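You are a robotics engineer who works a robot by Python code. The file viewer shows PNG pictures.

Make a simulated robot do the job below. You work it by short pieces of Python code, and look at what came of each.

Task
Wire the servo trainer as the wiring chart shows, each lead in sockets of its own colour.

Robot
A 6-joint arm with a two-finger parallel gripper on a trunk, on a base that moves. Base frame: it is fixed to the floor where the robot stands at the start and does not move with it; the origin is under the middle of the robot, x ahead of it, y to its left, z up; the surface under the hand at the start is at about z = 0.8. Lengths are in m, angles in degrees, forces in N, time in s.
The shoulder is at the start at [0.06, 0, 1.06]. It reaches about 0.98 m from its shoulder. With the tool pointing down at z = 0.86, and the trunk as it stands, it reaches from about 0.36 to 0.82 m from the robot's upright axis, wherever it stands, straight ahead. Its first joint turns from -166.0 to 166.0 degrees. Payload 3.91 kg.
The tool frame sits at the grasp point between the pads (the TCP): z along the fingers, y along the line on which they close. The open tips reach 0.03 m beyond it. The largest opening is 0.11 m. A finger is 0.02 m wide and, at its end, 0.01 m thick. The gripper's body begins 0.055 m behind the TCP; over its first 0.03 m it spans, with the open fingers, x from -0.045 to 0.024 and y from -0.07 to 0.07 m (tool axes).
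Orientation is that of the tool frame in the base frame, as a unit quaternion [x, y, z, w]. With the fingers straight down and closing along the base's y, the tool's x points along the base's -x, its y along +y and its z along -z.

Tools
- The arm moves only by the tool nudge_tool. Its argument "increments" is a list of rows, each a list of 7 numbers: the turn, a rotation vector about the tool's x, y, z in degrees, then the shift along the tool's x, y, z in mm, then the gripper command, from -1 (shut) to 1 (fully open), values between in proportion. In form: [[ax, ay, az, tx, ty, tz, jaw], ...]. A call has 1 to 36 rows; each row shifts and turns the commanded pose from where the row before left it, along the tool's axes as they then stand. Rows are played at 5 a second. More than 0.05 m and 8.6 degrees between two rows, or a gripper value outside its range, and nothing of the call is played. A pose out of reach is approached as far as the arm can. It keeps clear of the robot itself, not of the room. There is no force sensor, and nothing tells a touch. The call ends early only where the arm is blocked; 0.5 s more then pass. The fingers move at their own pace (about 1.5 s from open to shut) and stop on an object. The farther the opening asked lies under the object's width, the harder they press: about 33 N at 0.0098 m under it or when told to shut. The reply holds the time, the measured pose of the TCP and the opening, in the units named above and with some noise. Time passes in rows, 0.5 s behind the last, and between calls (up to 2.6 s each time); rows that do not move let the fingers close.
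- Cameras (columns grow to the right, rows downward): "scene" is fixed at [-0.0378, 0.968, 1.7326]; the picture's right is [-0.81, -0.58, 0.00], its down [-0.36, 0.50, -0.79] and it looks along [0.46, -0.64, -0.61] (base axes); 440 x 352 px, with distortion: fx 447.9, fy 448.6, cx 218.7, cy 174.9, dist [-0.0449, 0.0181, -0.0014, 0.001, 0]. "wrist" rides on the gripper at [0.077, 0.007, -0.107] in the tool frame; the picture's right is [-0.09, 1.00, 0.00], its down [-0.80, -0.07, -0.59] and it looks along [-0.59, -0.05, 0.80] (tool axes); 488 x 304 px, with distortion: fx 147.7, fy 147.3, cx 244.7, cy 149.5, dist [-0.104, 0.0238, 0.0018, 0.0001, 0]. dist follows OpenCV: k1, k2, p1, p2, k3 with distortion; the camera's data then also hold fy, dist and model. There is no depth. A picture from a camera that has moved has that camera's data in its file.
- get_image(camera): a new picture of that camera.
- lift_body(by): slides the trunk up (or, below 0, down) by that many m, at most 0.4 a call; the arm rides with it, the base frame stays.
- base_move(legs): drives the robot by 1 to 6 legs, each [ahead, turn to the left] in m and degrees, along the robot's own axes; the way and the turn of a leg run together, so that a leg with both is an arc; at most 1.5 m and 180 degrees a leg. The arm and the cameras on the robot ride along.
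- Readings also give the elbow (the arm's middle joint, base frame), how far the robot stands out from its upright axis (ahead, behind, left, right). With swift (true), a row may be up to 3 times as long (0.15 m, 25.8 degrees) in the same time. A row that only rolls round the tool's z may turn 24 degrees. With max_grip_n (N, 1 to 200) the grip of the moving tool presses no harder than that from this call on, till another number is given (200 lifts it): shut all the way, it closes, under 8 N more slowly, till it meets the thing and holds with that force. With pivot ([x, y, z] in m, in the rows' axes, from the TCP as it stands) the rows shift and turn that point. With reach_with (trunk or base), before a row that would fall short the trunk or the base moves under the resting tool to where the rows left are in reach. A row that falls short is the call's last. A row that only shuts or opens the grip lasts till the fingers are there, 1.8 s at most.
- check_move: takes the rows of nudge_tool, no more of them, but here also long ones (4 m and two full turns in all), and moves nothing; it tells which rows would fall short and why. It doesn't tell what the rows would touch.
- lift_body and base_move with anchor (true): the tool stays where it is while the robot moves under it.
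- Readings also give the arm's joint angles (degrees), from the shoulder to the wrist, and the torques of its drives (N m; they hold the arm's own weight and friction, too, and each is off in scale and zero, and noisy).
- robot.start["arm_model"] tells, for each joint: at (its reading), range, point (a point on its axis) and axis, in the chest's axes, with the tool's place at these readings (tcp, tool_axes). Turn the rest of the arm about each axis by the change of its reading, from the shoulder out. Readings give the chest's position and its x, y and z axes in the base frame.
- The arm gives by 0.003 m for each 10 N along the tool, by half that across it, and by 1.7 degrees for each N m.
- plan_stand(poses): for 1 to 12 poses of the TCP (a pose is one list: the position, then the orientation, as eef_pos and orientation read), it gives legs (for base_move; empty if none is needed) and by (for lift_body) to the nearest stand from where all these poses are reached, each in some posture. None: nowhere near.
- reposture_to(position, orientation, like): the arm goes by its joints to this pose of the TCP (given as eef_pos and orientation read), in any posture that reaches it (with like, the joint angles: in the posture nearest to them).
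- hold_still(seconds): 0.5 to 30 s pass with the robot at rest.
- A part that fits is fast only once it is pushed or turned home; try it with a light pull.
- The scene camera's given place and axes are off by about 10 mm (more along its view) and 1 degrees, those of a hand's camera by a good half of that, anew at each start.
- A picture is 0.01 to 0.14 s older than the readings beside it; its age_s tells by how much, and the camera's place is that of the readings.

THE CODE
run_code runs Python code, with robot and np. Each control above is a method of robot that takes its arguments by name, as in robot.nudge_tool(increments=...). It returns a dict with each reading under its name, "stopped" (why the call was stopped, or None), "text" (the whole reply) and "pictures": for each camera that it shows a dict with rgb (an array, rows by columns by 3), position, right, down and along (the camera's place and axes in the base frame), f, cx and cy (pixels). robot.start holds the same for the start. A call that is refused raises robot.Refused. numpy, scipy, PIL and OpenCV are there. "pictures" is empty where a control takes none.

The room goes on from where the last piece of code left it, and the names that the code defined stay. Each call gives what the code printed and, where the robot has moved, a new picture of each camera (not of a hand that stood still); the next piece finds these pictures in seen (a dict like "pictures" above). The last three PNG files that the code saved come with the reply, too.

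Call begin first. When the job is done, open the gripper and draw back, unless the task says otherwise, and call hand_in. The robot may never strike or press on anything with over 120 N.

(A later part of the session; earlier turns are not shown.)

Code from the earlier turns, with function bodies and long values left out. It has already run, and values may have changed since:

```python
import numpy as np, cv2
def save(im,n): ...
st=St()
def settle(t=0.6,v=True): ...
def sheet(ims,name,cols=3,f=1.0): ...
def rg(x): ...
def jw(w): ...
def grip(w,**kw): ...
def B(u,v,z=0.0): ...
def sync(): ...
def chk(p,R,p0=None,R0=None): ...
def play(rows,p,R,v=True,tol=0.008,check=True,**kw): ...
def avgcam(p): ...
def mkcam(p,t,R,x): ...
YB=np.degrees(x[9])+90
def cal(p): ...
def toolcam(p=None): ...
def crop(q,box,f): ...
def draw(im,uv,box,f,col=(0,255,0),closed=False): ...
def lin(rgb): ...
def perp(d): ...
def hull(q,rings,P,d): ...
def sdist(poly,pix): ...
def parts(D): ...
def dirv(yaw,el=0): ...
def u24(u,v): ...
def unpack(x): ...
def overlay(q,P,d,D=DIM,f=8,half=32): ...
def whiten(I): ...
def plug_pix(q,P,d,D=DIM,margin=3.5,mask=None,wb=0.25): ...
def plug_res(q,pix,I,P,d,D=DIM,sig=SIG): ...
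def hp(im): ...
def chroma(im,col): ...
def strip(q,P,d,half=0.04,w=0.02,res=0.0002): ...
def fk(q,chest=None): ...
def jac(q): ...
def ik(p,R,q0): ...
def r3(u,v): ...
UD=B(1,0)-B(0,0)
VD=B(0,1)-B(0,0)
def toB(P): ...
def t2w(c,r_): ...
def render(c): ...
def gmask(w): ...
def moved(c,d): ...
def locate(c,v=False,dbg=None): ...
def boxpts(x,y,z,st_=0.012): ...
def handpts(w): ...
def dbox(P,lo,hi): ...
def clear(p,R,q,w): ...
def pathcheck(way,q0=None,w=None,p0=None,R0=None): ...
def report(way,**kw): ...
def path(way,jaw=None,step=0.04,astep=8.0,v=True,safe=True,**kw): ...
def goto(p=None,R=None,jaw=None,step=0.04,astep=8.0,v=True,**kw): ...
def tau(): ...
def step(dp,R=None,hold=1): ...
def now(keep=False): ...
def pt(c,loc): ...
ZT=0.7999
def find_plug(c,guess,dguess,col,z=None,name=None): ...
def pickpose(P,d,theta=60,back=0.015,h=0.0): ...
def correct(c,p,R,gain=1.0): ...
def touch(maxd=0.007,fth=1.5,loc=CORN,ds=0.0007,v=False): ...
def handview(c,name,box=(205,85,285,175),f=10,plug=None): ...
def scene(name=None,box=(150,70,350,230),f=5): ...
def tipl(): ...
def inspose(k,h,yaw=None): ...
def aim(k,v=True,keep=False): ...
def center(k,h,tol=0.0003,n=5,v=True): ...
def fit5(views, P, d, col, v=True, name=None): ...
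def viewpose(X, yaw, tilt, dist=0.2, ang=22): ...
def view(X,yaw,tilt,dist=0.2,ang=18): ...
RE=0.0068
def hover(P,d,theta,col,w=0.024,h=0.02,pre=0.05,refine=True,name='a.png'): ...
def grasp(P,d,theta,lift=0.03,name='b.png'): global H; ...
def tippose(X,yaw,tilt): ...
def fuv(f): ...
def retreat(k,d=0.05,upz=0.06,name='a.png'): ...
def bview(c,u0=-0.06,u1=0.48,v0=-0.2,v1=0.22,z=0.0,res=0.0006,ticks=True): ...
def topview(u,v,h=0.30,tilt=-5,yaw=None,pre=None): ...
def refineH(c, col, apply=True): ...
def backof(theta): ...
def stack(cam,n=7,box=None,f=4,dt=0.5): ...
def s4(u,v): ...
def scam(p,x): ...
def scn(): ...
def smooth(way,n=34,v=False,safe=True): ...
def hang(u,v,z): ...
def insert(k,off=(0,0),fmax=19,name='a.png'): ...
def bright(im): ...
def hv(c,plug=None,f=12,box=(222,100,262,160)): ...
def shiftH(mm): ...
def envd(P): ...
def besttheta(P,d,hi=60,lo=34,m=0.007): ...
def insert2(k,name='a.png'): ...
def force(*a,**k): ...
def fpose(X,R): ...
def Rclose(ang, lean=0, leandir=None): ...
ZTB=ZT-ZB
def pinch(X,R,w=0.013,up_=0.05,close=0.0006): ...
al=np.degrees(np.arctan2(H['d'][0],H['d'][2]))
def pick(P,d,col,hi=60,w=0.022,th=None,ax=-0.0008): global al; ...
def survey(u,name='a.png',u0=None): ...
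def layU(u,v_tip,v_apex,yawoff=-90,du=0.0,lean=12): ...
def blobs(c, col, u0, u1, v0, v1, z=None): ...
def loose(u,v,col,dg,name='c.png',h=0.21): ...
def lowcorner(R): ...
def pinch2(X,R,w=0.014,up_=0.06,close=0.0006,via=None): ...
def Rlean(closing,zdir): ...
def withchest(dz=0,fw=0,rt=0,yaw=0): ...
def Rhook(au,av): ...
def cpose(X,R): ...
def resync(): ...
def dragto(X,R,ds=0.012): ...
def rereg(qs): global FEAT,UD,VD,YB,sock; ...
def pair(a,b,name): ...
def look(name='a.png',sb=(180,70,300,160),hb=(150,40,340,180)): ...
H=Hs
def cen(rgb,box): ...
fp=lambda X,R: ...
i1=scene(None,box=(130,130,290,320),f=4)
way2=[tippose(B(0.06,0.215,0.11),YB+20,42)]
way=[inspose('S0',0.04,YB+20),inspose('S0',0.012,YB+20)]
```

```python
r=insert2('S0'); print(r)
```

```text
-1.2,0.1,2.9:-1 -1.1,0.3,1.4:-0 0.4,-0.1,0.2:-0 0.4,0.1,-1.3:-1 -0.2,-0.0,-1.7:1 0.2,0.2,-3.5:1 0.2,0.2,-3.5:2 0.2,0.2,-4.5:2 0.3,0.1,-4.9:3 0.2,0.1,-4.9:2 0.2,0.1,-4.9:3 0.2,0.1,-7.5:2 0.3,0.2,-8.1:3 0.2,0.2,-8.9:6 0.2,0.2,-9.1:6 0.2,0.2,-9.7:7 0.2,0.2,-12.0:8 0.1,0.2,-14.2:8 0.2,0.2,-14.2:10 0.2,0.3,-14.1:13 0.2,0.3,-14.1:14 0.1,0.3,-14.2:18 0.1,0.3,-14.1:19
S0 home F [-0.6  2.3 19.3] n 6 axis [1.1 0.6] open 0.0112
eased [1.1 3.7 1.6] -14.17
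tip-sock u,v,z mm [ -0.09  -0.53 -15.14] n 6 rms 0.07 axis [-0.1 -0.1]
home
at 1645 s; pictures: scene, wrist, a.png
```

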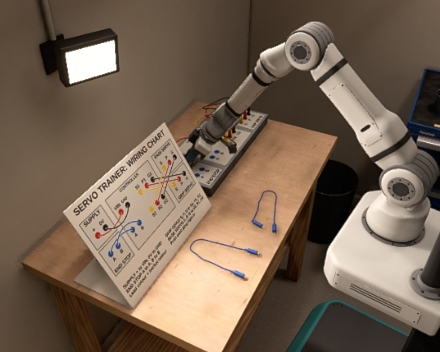

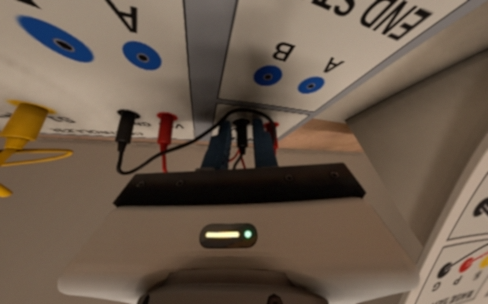

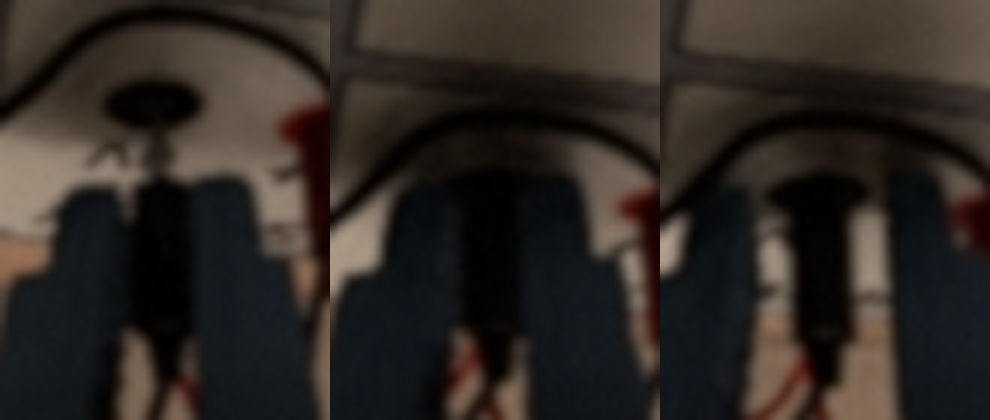

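```python
def repush(k,up=0.004,fmax=17):
    step([0,0,up],hold=2); t0=tau(); grip(0); settle(0.5,v=False); log=[]
    c,e=aim(k,v=False); f=force(t0,pt=pt(c,tipl())); log.append('%.2f:%.0f'%(e[2]*1e3,f[2])); print('open',st.last['opening'],fuv(f))
    for i in range(14):
        step([0,0,-0.0012]); c,e=aim(k,v=False); f=force(t0,pt=pt(c,tipl())); log.append('%.2f:%.0f'%(e[2]*1e3,f[2]))
        if f[2]>fmax or np.hypot(f[0],f[1])>11: break
    print(' '.join(log),fuv(f))
    for i in range(14):
        step([0,0,0.002 if f[2]>5 else 0.001]); c,e=aim(k,v=False); f=force(t0,pt=pt(c,tipl()))
        if f[2]<2.0: break
    grip(0.021); settle(0.5,v=False)
repush('S0')
retreat('S0',d=0.06,upz=0.08,name='b.png')
grip(0.11)
c1=topview(0.08,-0.03,0.27,8,yaw=YB+10); c2=topview(0.10,-0.12,0.24,22,yaw=YB+10)
sheet([bview(c,-0.06,0.24,-0.08,0.22,res=0.0004) for c in (c1,c2)],'a.png',2)
```

```text
open 0.0108 [-0.2  1.1 -1.1]
-11.23:-1 -11.23:-1 -11.26:0 -11.29:2 -11.28:4 -11.31:8 -11.32:10 -11.33:11 -11.33:15 -11.31:15 -11.41:15 -11.38:18 [ 1.3  0.8 18.1]
F [ 0.  -2.4  2.1]
at 1667 s; pictures: scene, wrist, b.png, a.png
```

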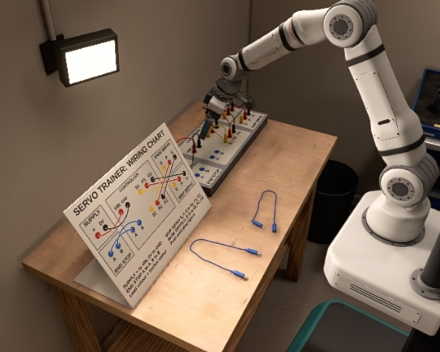

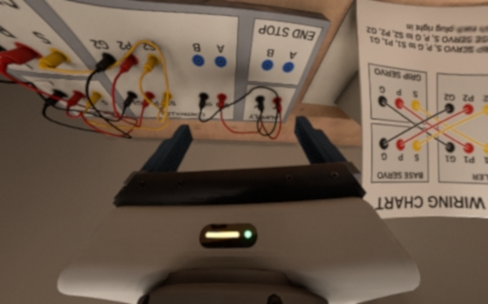

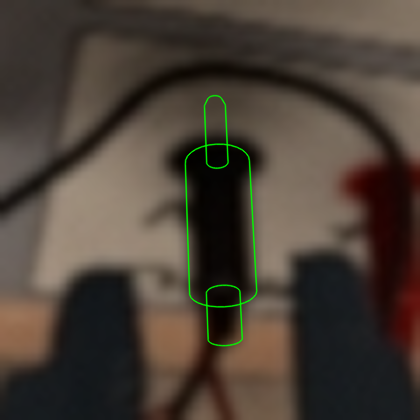

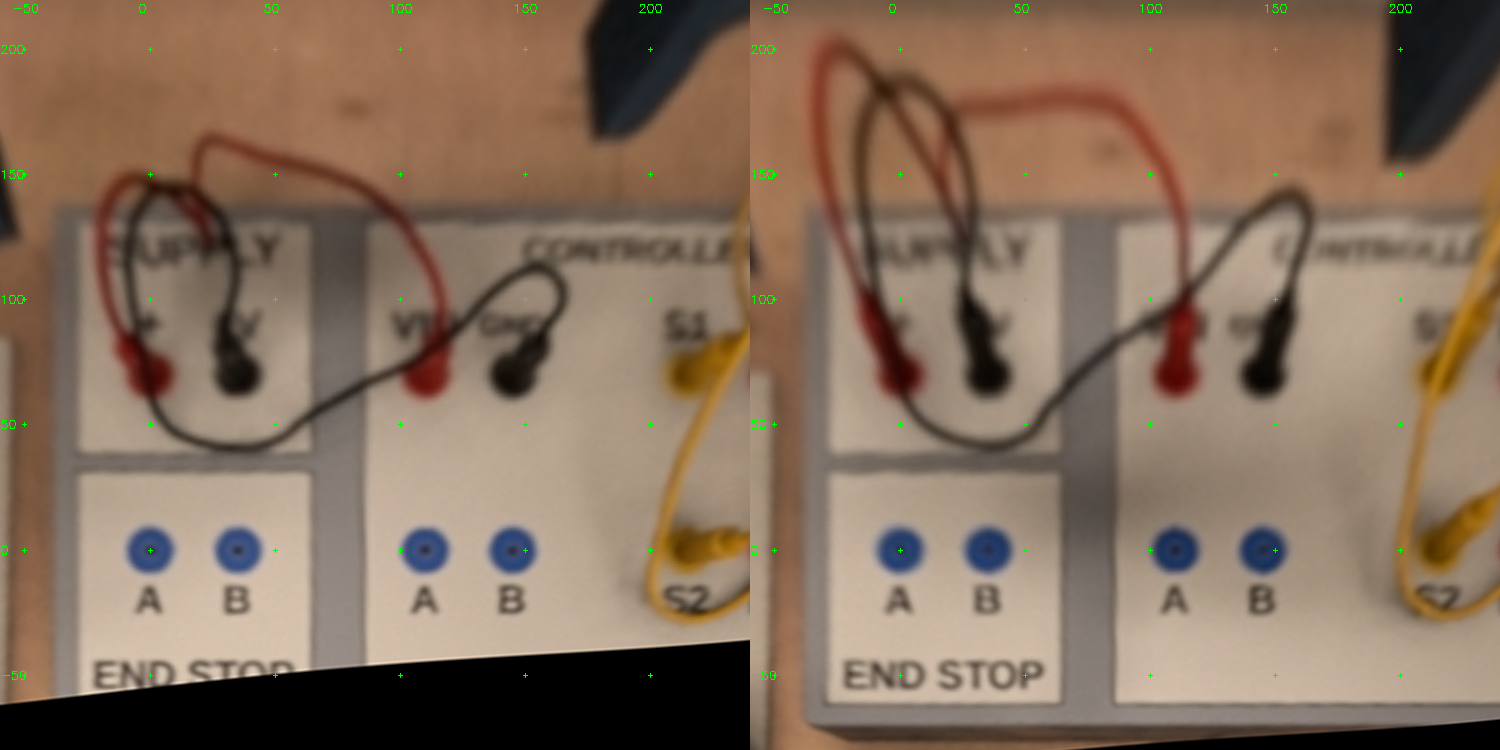

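```python
topview(0.0,-0.22,0.30,0)
c=topview(-0.06,-0.30,0.24,-10)
save(bview(c,-0.18,0.10,-0.35,-0.17,z=ZTB+0.005,res=0.0003),'b.png')
print(blobs(c,'blue',-0.15,0,-0.33,-0.2))
```

```text
locate: few features 0
[(np.float64(-0.0880448113207547), np.float64(-0.2495849056603774), array([0.24314612, 0.96998967]), 265.0), (np.float64(-0.0815624438454627), np.float64(-0.3006253369272237), array([-0.93710623, -0.34904429]), 278.25)]
at 1672 s; pictures: scene, wrist, b.png
```

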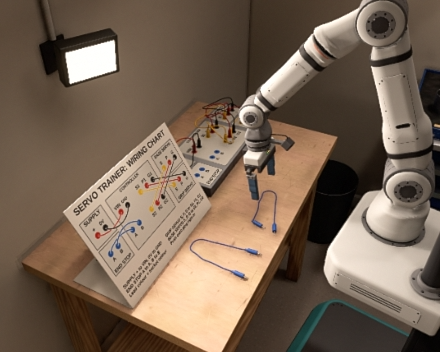

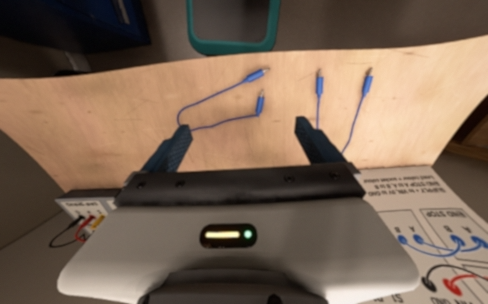

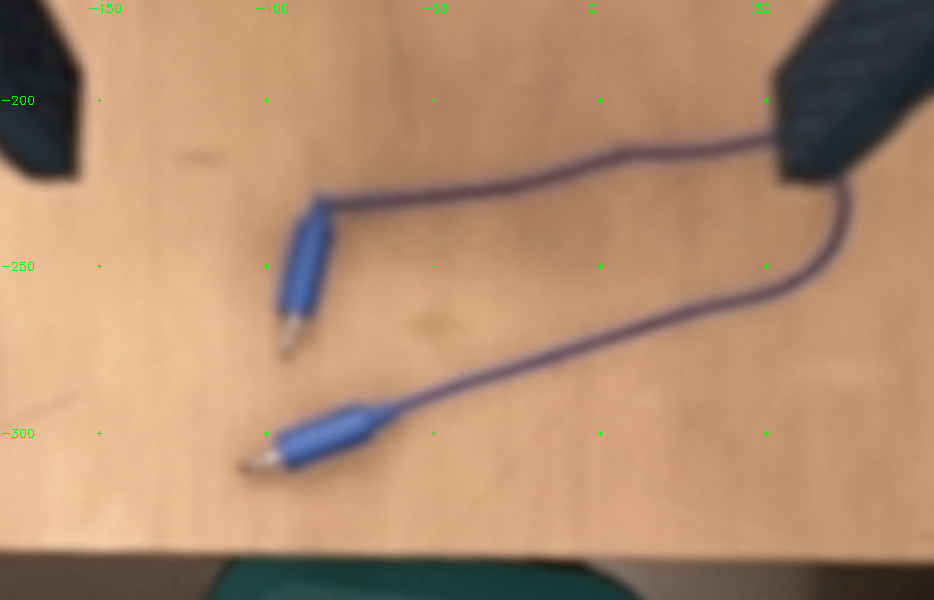

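```python
P,d=find_plug(c,B(-0.0816,-0.3006)[:2],-0.937*UD-0.349*VD,'blue',z=ZT+RE)
th=besttheta(P,d,hi=56)
p,R=pickpose(P,d,th,backof(th),0.02)
way=[(p+[0,0,0.09],R)]
report(way+[(p,R)]); path(way,jaw=jw(0.022),v=False)
pick(P,d,'blue',th=th); print(al, (H['P']-np.array([0.01,0,0.03]))@H['d'])
```

```text
plug front [0.3461 0.1229 0.8067] dir 119.6 score 0.86
theta 56 {'body-table': 18, 'fing-table': -1} [  8.  47.   0. 128.  50.  59.   5.]
{'body-table': 38, 'fing-table': 19} qmin [-15.  16.   0. 125.   1.  47.   5.] qmax [  8.  44.   0. 131.  49.  69.  16.] min|q6| 47 step 3 ikerr 0.0
plug front [0.3456 0.1241 0.8067] dir 120.0 score 0.77
shift mm [-0.5  1.2  0. ]
{'body-table': 18, 'fing-table': -1} qmin [  8.  45.   0. 127.  49.  59.   5.] qmax [  8.  47.   0. 128.  49.  60.   6.] min|q6| 59 step 2 ikerr 0.0
touch [-0.2 -0.7  1.3] corner [0.3546 0.1085 0.7997]
open 0.0105
{'P': array([ 0.00534598, -0.0002    ,  0.04065727]), 'd': array([0.55737451, 0.        , 0.8302612 ])}
open 0.0105
front edge shift mm -2.2
33.87442144559046 0.005454290592077564
at 1684 s; pictures: scene, wrist, a.png, b.png
```

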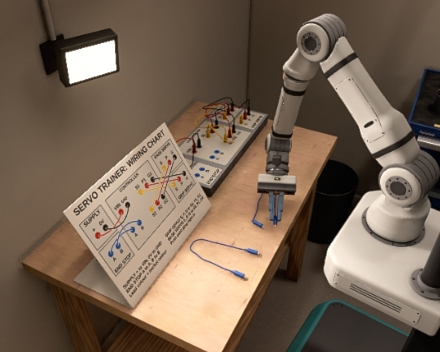

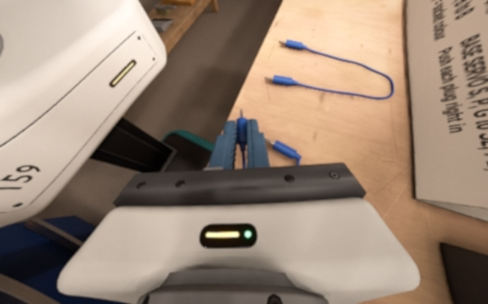

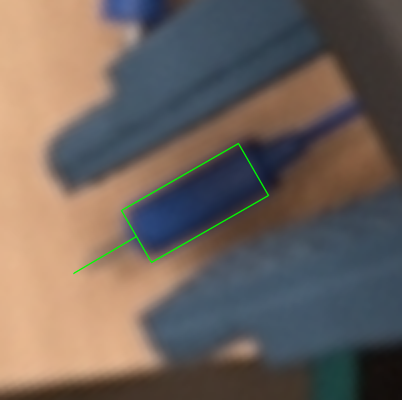

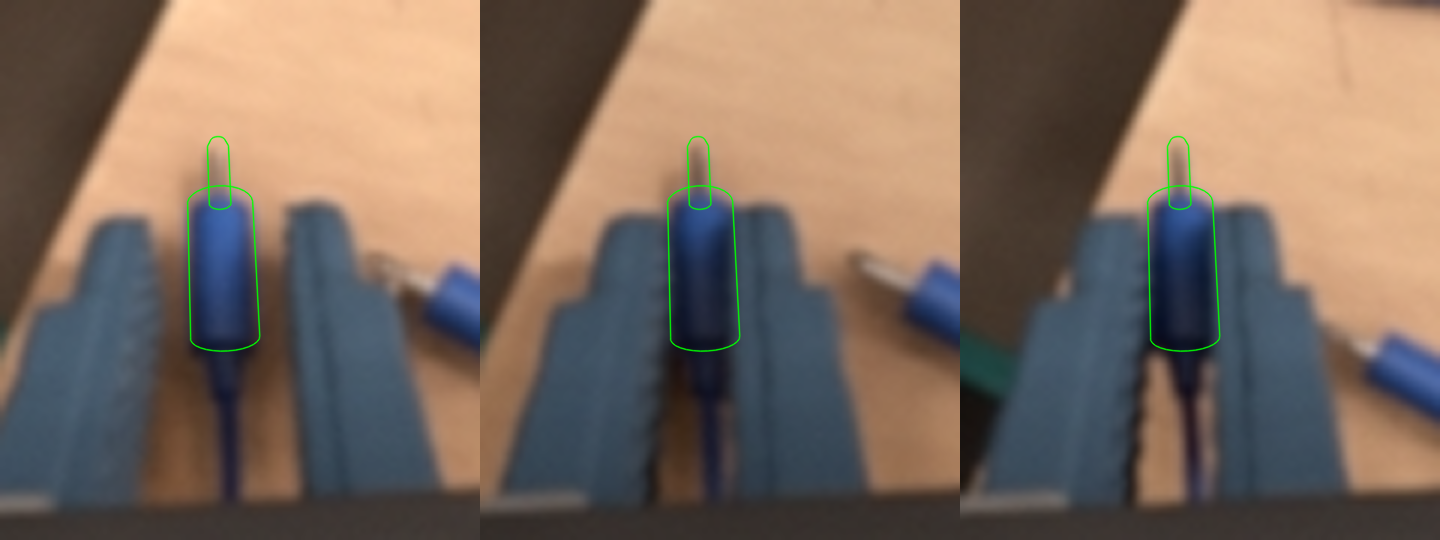

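```python
H['P']=H['P']+H['d']*(-0.0008)
way=[tippose(B(-0.07,-0.29,0.05),YB-60,-45),tippose(B(-0.03,-0.26,0.14),YB-35,-20),hang(0.03,-0.215,1.065)]
report(way); smooth(way,30); 
way=[hang(0.19,-0.205,1.07)]; report(way); smooth(way,20); settle(0.5,v=False)
c=look(sb=(200,90,320,230),hb=(150,20,340,180))
save(bview(c,-0.05,0.3,-0.32,-0.05,z=ZTB+0.005,res=0.0005),'b.png')
```

```text
{} qmin [ -3.  -3.   0. 119.   0.  53. -10.] qmax [  8.  42.   0. 129.  48.  66.  23.] min|q6| 53 step 5 ikerr 0.0
{} qmin [  0.  -2.   0. 118.   0.  53. -32.] qmax [ 23.   6.   0. 129.   0.  55.  -9.] min|q6| 53 step 3 ikerr 0.0
at 1696 s; pictures: scene, wrist, a.png, b.png
```

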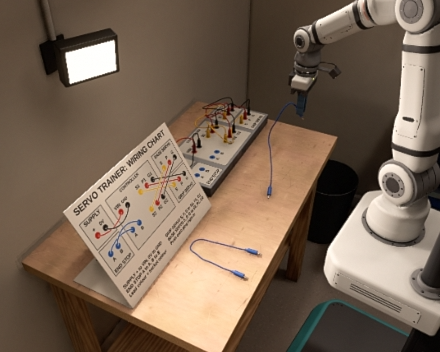

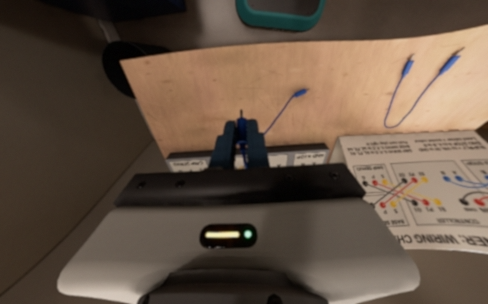

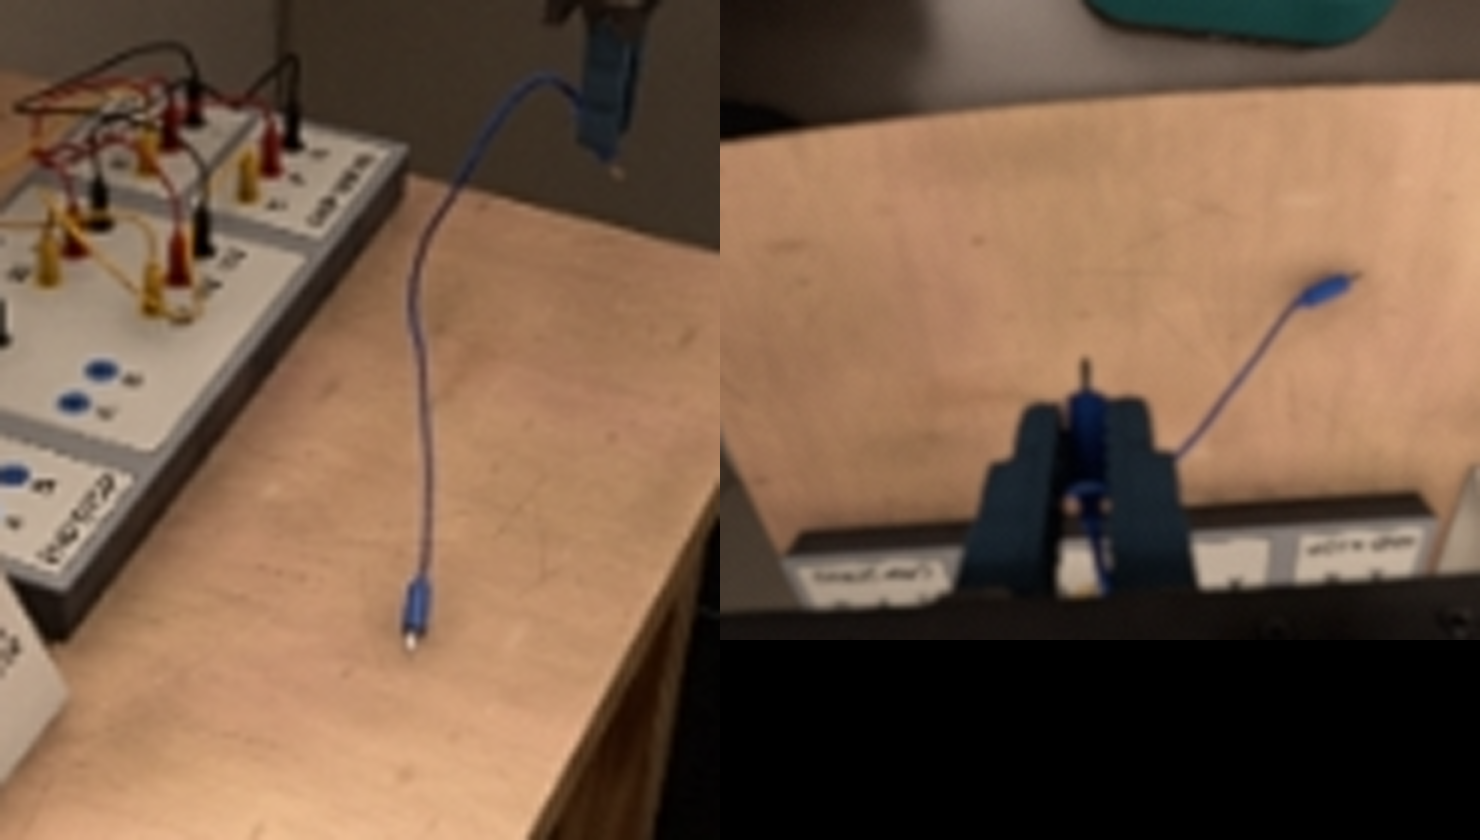

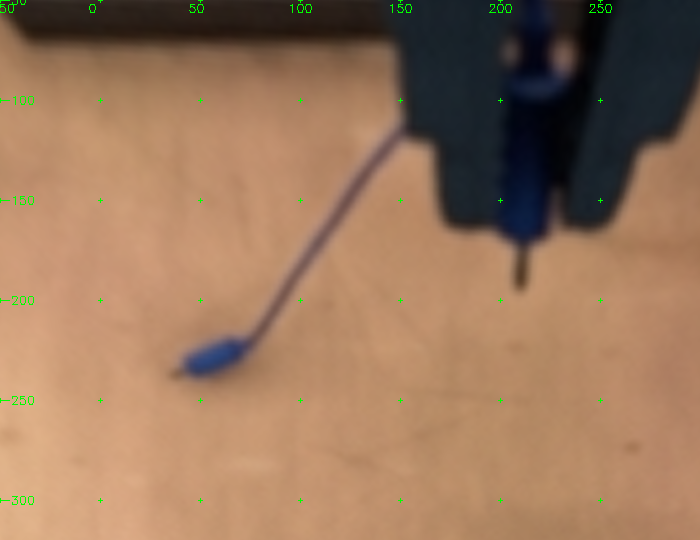

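```python
way=[tippose(B(0.17,-0.19,0.14),YB+10,8),tippose(B(0.135,-0.09,0.08),YB+20,24),tippose(B(0.115,-0.02,0.035),YB+22,al),inspose('CA',0.012,YB+22)]
report(way); smooth(way,34); settle(0.6,v=False)
c,e=aim('CA'); look(sb=(170,90,290,210));
```

```text
{'fing-board': 31} qmin [  11.    6.    0.  108.   -0.   23. -106.] qmax [ 23.  37.   0. 118.  70.  55. -32.] min|q6| 23 step 8 ikerr 0.0
tip-sock u,v,z mm [-0.36  1.22  8.22] n 11 rms 0.12 axis [-0.1 -0. ]
at 1704 s; pictures: scene, wrist, a.png
```

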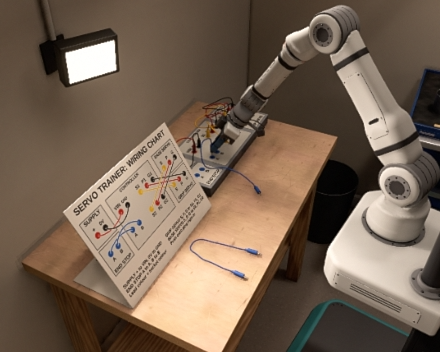

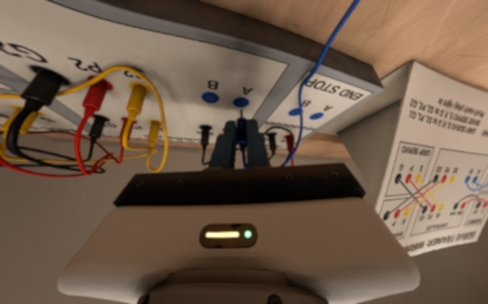

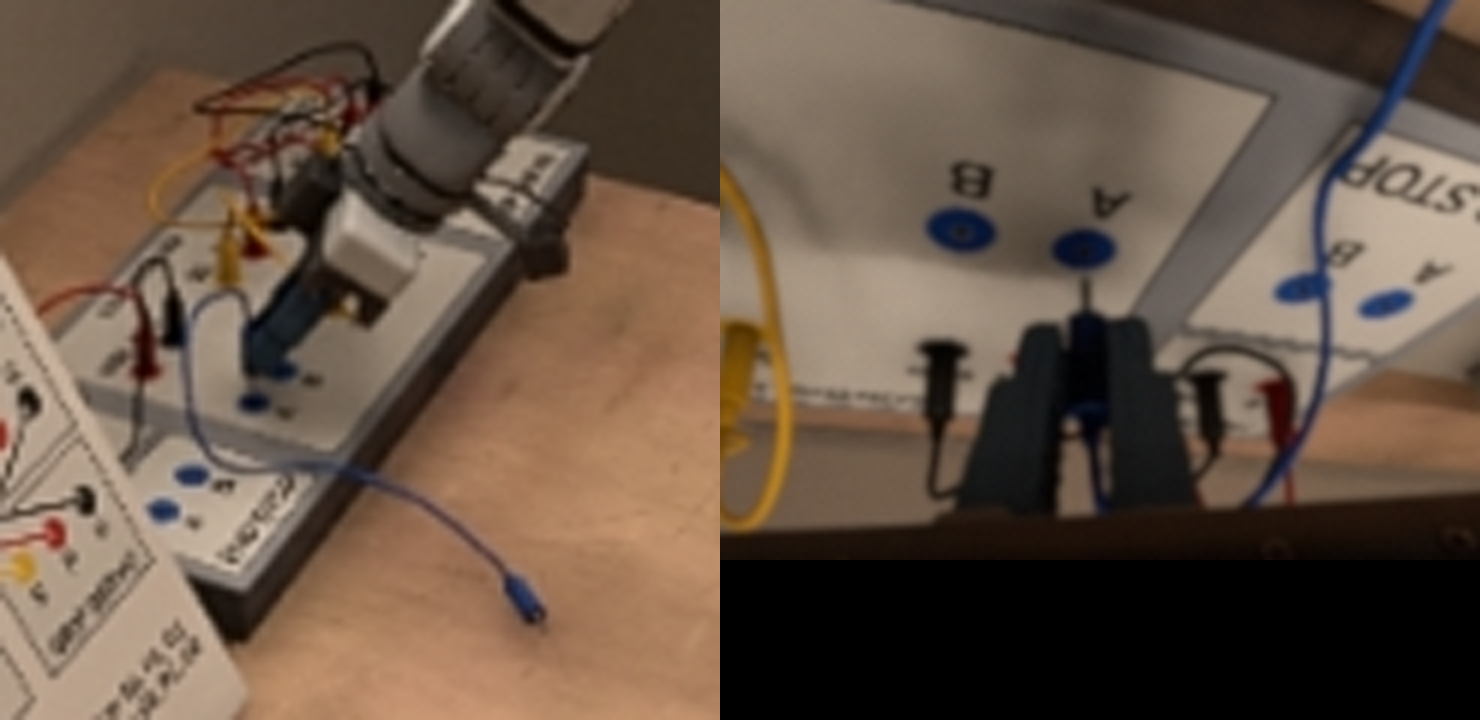

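```python
r=insert2('CA'); print(r)
if r=='home':
    retreat('CA',d=0.06,upz=0.08,name='b.png'); grip(0.11)
    P,d,c=loose(0.065,-0.23,'blue',-VD-0.5*UD,h=0.24); th=besttheta(P,d,hi=56)
```

```text
-0.1,0.2,1.5:-1 -0.1,0.4,0.5:1 0.4,-0.2,0.1:2 0.4,0.3,-1.7:1 -0.0,0.4,-2.7:-0 -0.1,0.3,-3.6:1 -0.1,0.3,-4.1:1 -0.1,0.3,-4.5:2 -0.1,0.3,-5.2:3 -0.1,0.3,-6.7:2 -0.1,0.4,-7.7:2 -0.2,0.4,-8.3:3 -0.1,0.3,-8.9:4 -0.0,0.3,-9.6:6 -0.1,0.3,-10.3:7 0.0,0.3,-12.7:9 0.1,0.2,-14.4:7 0.0,0.2,-14.6:8 -0.0,0.3,-14.6:10 0.0,0.3,-14.7:14 0.0,0.3,-14.7:19
CA home F [-1.1  0.2 19.1] n 8 axis [0.9 0.3] open 0.0105
eased [1.4 4.5 0.4] -14.63
tip-sock u,v,z mm [ -0.58  -1.23 -15.83] n 8 rms 0.31 axis [-0.3  0.1]
home
F [ 0.2 -2.3  2.5]
locate: few features 2
plug front [ 0.4713 -0.0011  0.8067] dir 145.6 score 0.83
uv [ 0.046 -0.201 -0.034]
theta 54 {'body-table': 21, 'fing-table': -1, 'body-board': 8} [11. 58.  0. 90. 19. 84. 12.]
at 1731 s; pictures: scene, wrist, a.png, b.png, c.png
```

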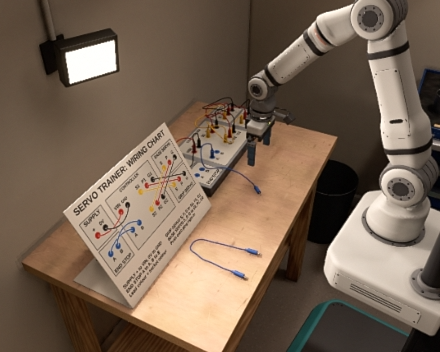

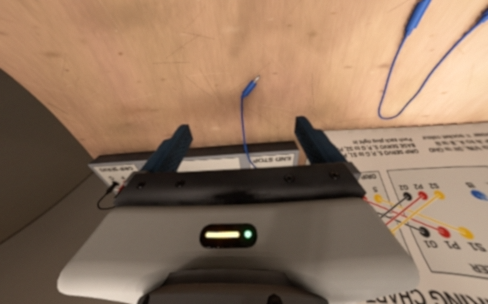

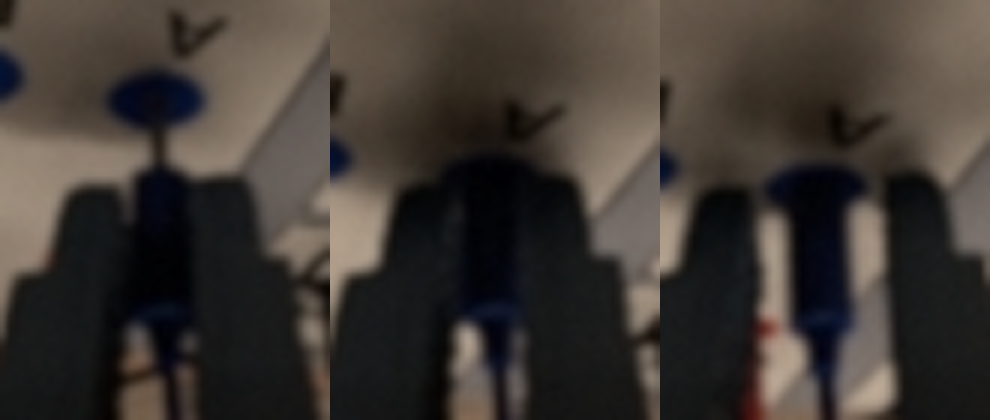

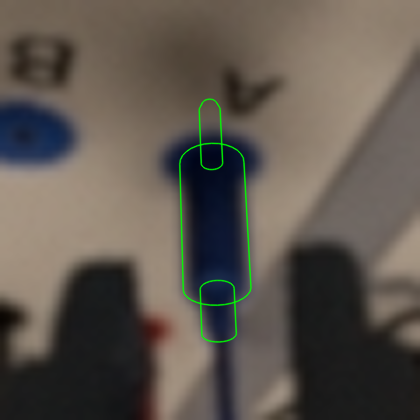

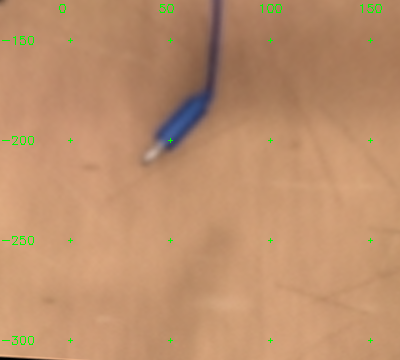

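```python
th=52
p,R=pickpose(P,d,th,backof(th),0.02)
way=[(p+[-0.01,0,0.09],R)]
report(way+[(p,R)]); path(way,jaw=jw(0.022),v=False)
pick(P,d,'blue',th=th); print(al, (H['P']-np.array([0.01,0,0.03]))@H['d'])
```

```text
{'fing-table': 19, 'body-board': 24, 'fing-board': 38} qmin [  2.  18.   0.  92.   0.  41. -11.] qmax [ 11.  55.   0. 121.  18.  90.  15.] min|q6| 41 step 6 ikerr 0.0
plug front [4.701e-01 5.000e-04 8.067e-01] dir 145.7 score 0.82
shift mm [-1.2  1.6  0. ]
{'body-table': 24, 'fing-table': -1, 'body-board': 10} qmin [11. 55.  0. 91. 18. 82. 12.] qmax [11. 57.  0. 92. 18. 83. 13.] min|q6| 82 step 1 ikerr 0.0001
touch [-1.1  0.2  3.5] corner [ 0.4856 -0.0085  0.8   ]
open 0.011
{'P': array([ 0.00589214, -0.0002    ,  0.03948019]), 'd': array([0.61023004, 0.        , 0.79222427])}
open 0.011
front edge shift mm -1.8
37.606138029050456 0.004203697892727428
at 1742 s; pictures: scene, wrist, a.png, b.png
```

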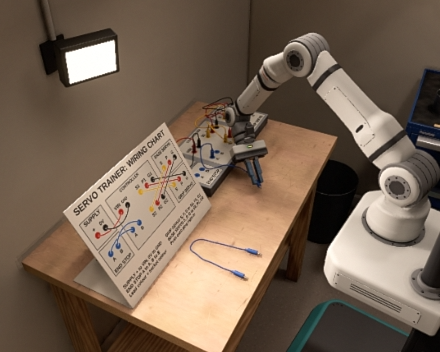

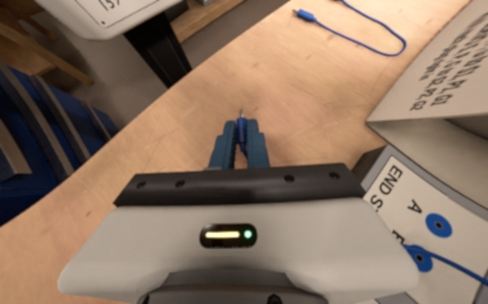

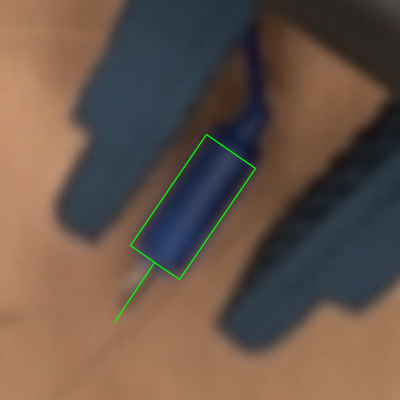

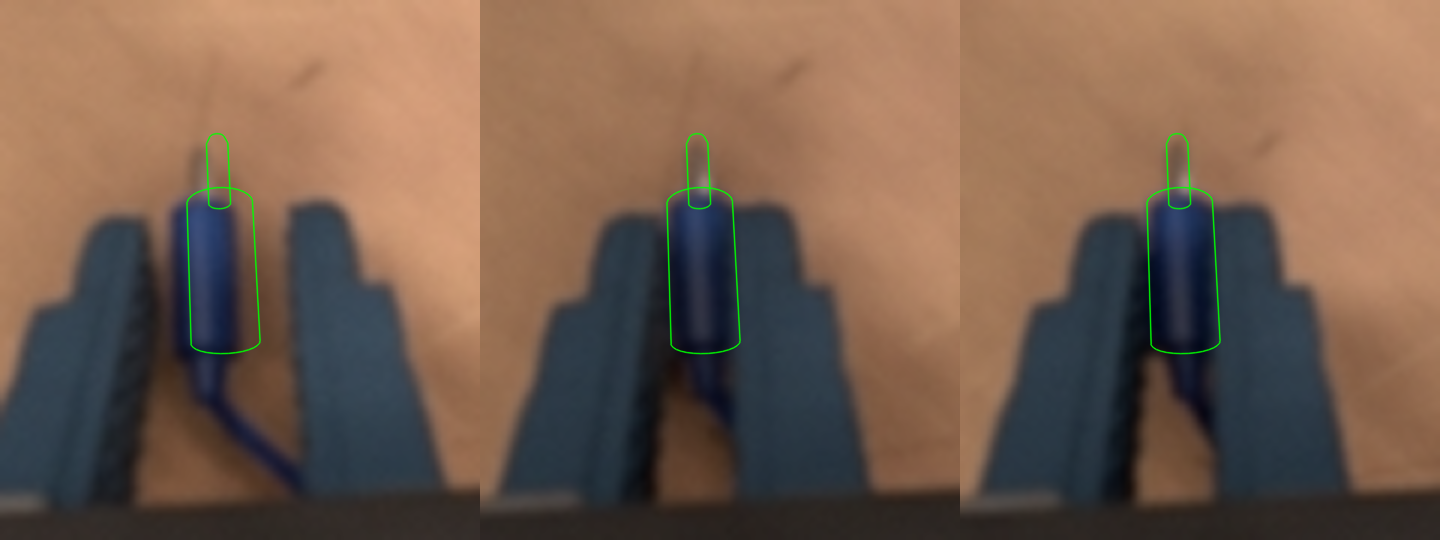

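```python
H['P']=H['P']+H['d']*(-0.0006)
way=[tippose(B(0.06,-0.18,0.07),YB-30,-35),tippose(B(0.07,-0.07,0.18),YB-5,-3),tippose(B(0.07,0.06,0.23),YB+20,25),tippose(B(0.06,0.16,0.19),YB+28,al)]
way2=[tippose(B(0.05,0.16,0.12),YB+30,al),tippose(B(0.02,0.06,0.10),YB+30,al),tippose(B(0.003,0.005,0.07),YB+30,al)]
report(way+way2+[inspose('EA',-0.015,YB+30)])
smooth(way,36); settle(0.5,v=False); smooth(way2,26); settle(0.6,v=False)
look(sb=(150,80,270,200),hb=(130,0,360,180));
```

```text
{'fing-board': 3} qmin [   0.   28.    0.   68.   -0.   23. -130.] qmax [ 11.  54.   0. 112.  95.  84.  13.] min|q6| 23 step 6 ikerr 0.0
at 1756 s; pictures: scene, wrist, a.png
```

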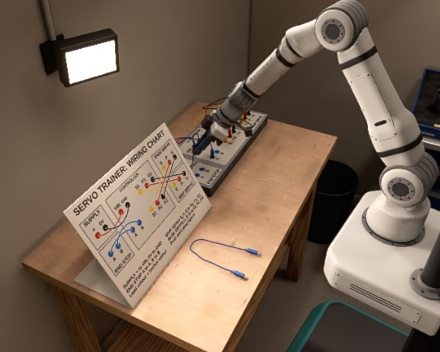

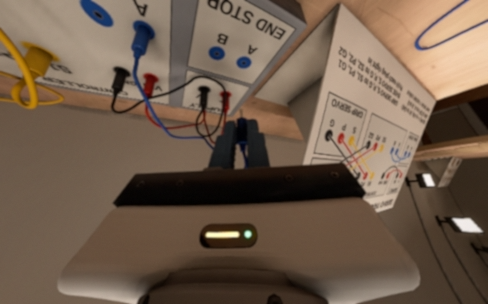

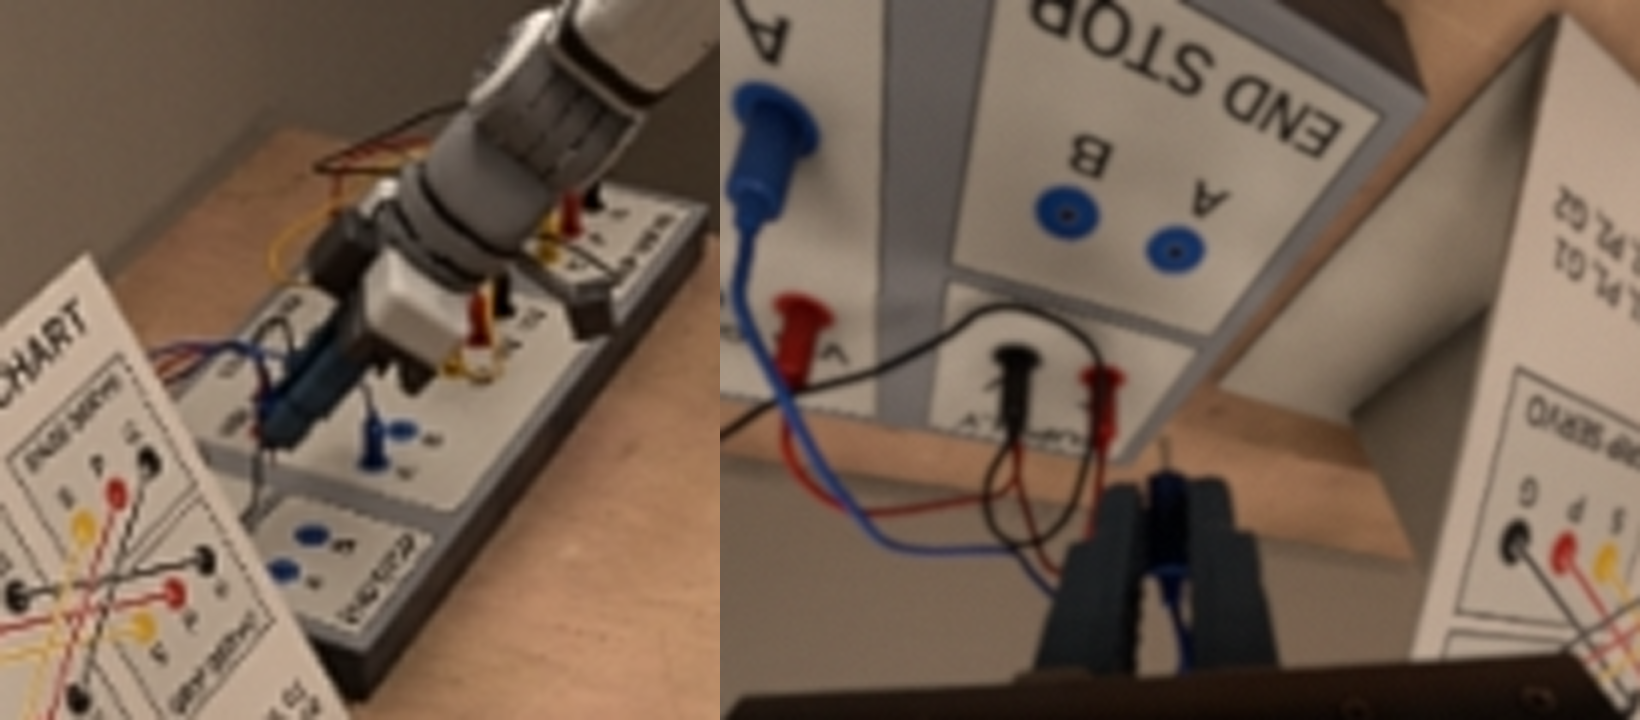

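```python
smooth([inspose('EA',0.012,YB+30)],12); settle(0.6,v=False); c,e=aim('EA')
r=insert2('EA'); print(r)
if r=='home': retreat('EA',d=0.06,upz=0.08,name='b.png')
```

```text
tip-sock u,v,z mm [-0.86  0.96  8.64] n 10 rms 0.08 axis [-0.3 -0.2]
-0.4,0.3,2.3:1 -0.4,0.7,1.6:1 -1.4,0.5,0.0:-1 -0.2,-0.5,-1.6:-0 0.1,0.2,-2.4:1 0.2,0.1,-3.3:1 0.2,0.1,-3.8:1 0.2,0.1,-4.2:1 0.2,0.1,-5.0:2 0.2,0.1,-6.2:3 0.1,0.1,-7.6:3 0.2,0.2,-8.3:4 0.2,0.2,-9.0:5 0.2,0.2,-9.7:8 0.2,0.2,-10.4:10 0.2,0.1,-14.1:7 0.2,0.2,-14.4:9 0.1,0.2,-14.5:10 0.1,0.2,-14.5:16 0.1,0.3,-14.5:19 0.1,0.3,-14.4:20
EA home F [-5.3  3.6 19.9] n 8 axis [0.9 0.9] open 0.011
eased [-0.3 -0.8  1.9] -14.46
tip-sock u,v,z mm [  0.67  -0.59 -14.62] n 8 rms 0.09 axis [-0.1  0. ]
home
F [ 0.  -1.1  1.4]
at 1784 s; pictures: scene, wrist, a.png, b.png
```

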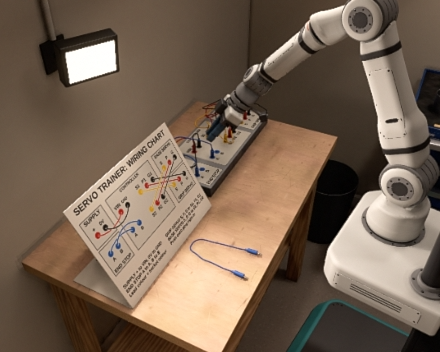

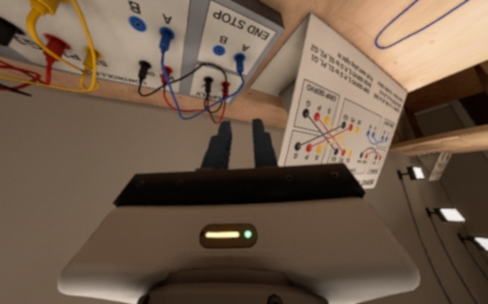

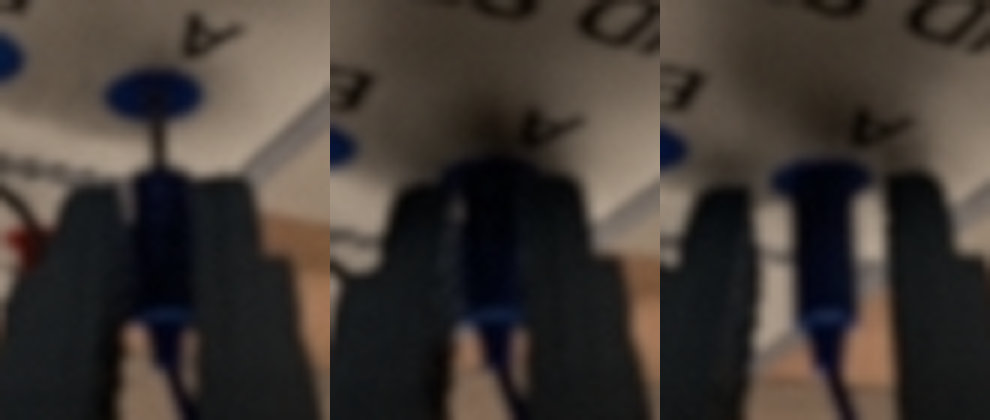

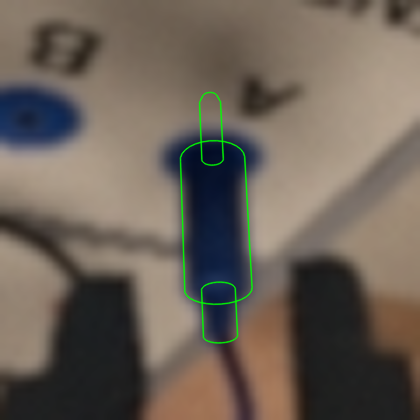

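```python
grip(0.11)
topview(0.0,-0.24,0.32,0)
P,d,c=loose(-0.196,-0.277,'blue',-VD,h=0.27)
th=besttheta(P,d,hi=56)
```

```text
locate: few features 2
locate: few features 0
plug front [0.3457 0.2219 0.8067] dir -166.8 score 0.81
uv [-0.194 -0.291 -0.034]
theta 54 {'arm-chart': 27, 'body-table': 21, 'fing-table': -1} [-29.  55.   0.  98.  13.  80.   7.]
at 1791 s; pictures: scene, wrist, c.png
```

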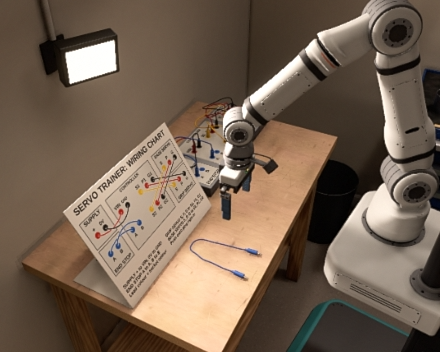

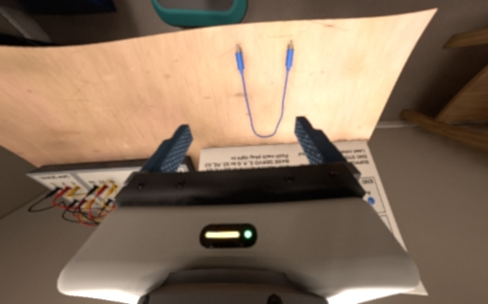

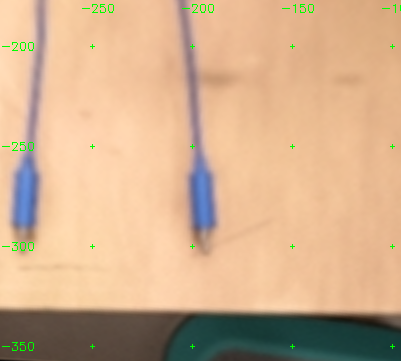

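```python
p,R=pickpose(P,d,th,backof(th),0.02)
way=[(p+[-0.01,0,0.10],R)]
report(way+[(p,R)]); path(way,jaw=jw(0.022),v=False)
pick(P,d,'blue',th=th); print(al, (H['P']-np.array([0.01,0,0.03]))@H['d'])
```

```text
{'arm-chart': 37, 'fing-table': 19} qmin [-34.  14.   0.  99.   0.  45.   8.] qmax [-29.  53.   0. 121.  13.  90.  26.] min|q6| 45 step 5 ikerr 0.0
plug front [0.3431 0.2219 0.8067] dir -166.1 score 0.8
shift mm [-2.7  0.1  0. ]
{'arm-chart': 29, 'body-table': 21, 'fing-table': -1} qmin [-29.  53.   0.  98.  13.  80.   7.] qmax [-29.  55.   0.  99.  13.  81.   8.] min|q6| 80 step 1 ikerr 0.0001
touch [-0.3  0.4  1.7] corner [0.3596 0.2277 0.7997]
open 0.0105
{'P': array([ 0.00516433, -0.0002    ,  0.03929843]), 'd': array([0.58772665, 0.        , 0.80905957])}
open 0.0105
front edge shift mm -1.8
35.99584979643381 0.0038809287658062128
at 1801 s; pictures: scene, wrist, a.png, b.png
```

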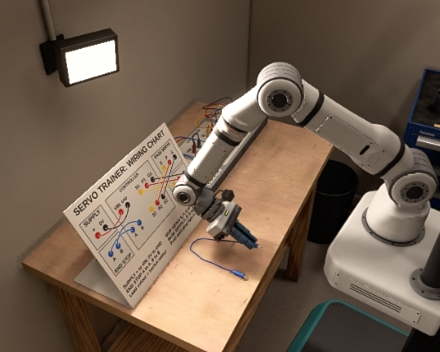

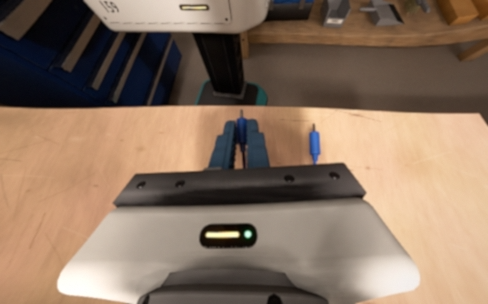

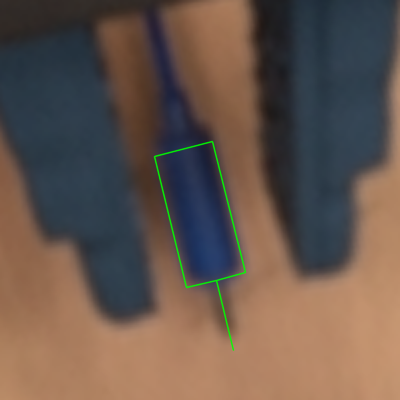

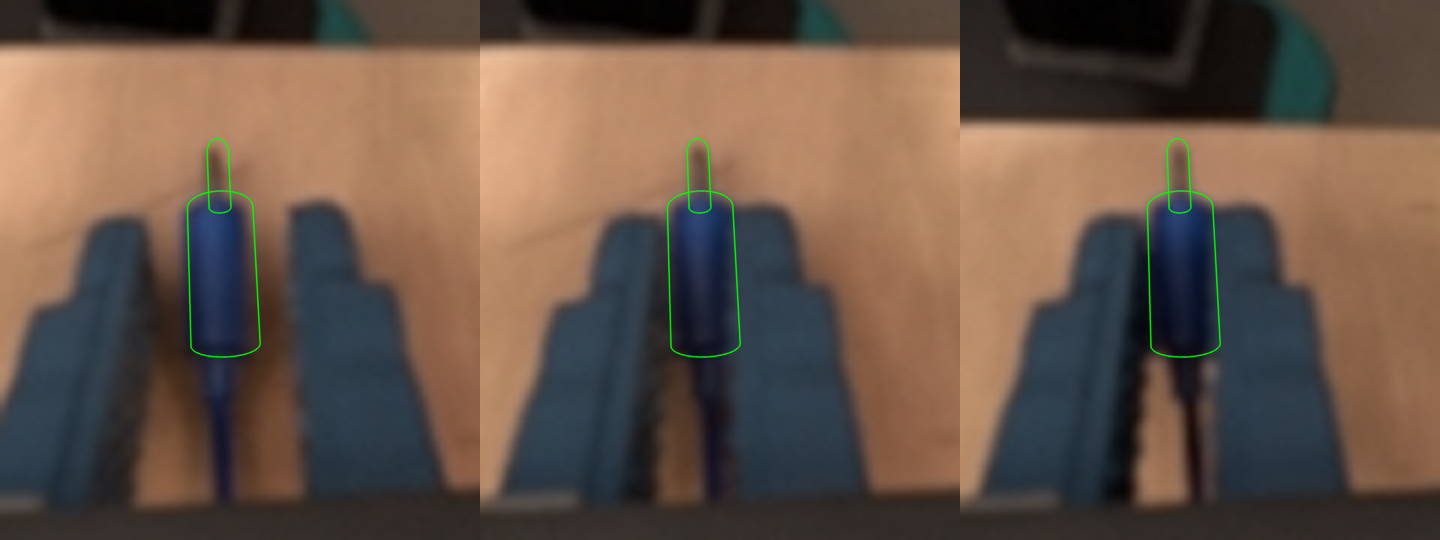

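```python
H['P']=H['P']+H['d']*(-0.0006)
way=[tippose(B(-0.19,-0.28,0.06),YB,-42),tippose(B(-0.17,-0.25,0.15),YB,-18),hang(-0.13,-0.20,1.065)]
report(way); smooth(way,32); settle(0.4,v=False); i1=scene(None,box=(170,130,310,300),f=4)
way=[hang(0.23,-0.21,1.065)]; report(way); smooth(way,32); settle(0.5,v=False)
c=now(); pair(i1,scene(None,box=(200,70,340,240),f=4),'a.png')
save(bview(c,-0.05,0.3,-0.32,-0.05,z=ZTB+0.005,res=0.0005),'b.png')
```

```text
{} qmin [-30.   1.   0.  99.   0.  54.   8.] qmax [-25.  51.   0. 125.  13.  82.  16.] min|q6| 54 step 4 ikerr 0.0
Traceback (most recent call last):
  File "code178", line 3, in <module>
    report(way); smooth(way,32); settle(0.4,v=False); i1=scene(None,box=(170,130,310,300),f=4)
                                 ~~~~~~^^^^^^^^^^^^^
  File "code5", line 3, in settle
    upd(robot.hold_still(seconds=t))
        ~~~~~~~~~~~~~~~~^^^^^^^^^^^
Refused: 0.4 is not a number from 0.5 to 30
at 1808 s; pictures: scene, wrist
```

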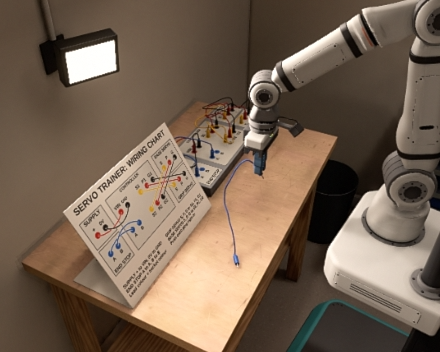

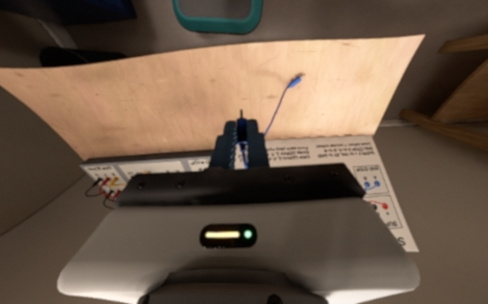

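```python
way=[hang(0.23,-0.21,1.065)]; report(way); smooth(way,32); settle(0.5,v=False)
c=now(); scene('a.png',box=(200,70,340,240),f=4)
save(bview(c,-0.05,0.3,-0.32,-0.05,z=ZTB+0.005,res=0.0005),'b.png')
```

```text
{} qmin [-25.  -1.   0. 116.   0.  53. -37.] qmax [ 28.   9.   0. 128.   0.  55.  17.] min|q6| 53 step 3 ikerr 0.0
at 1815 s; pictures: scene, wrist, a.png, b.png
```

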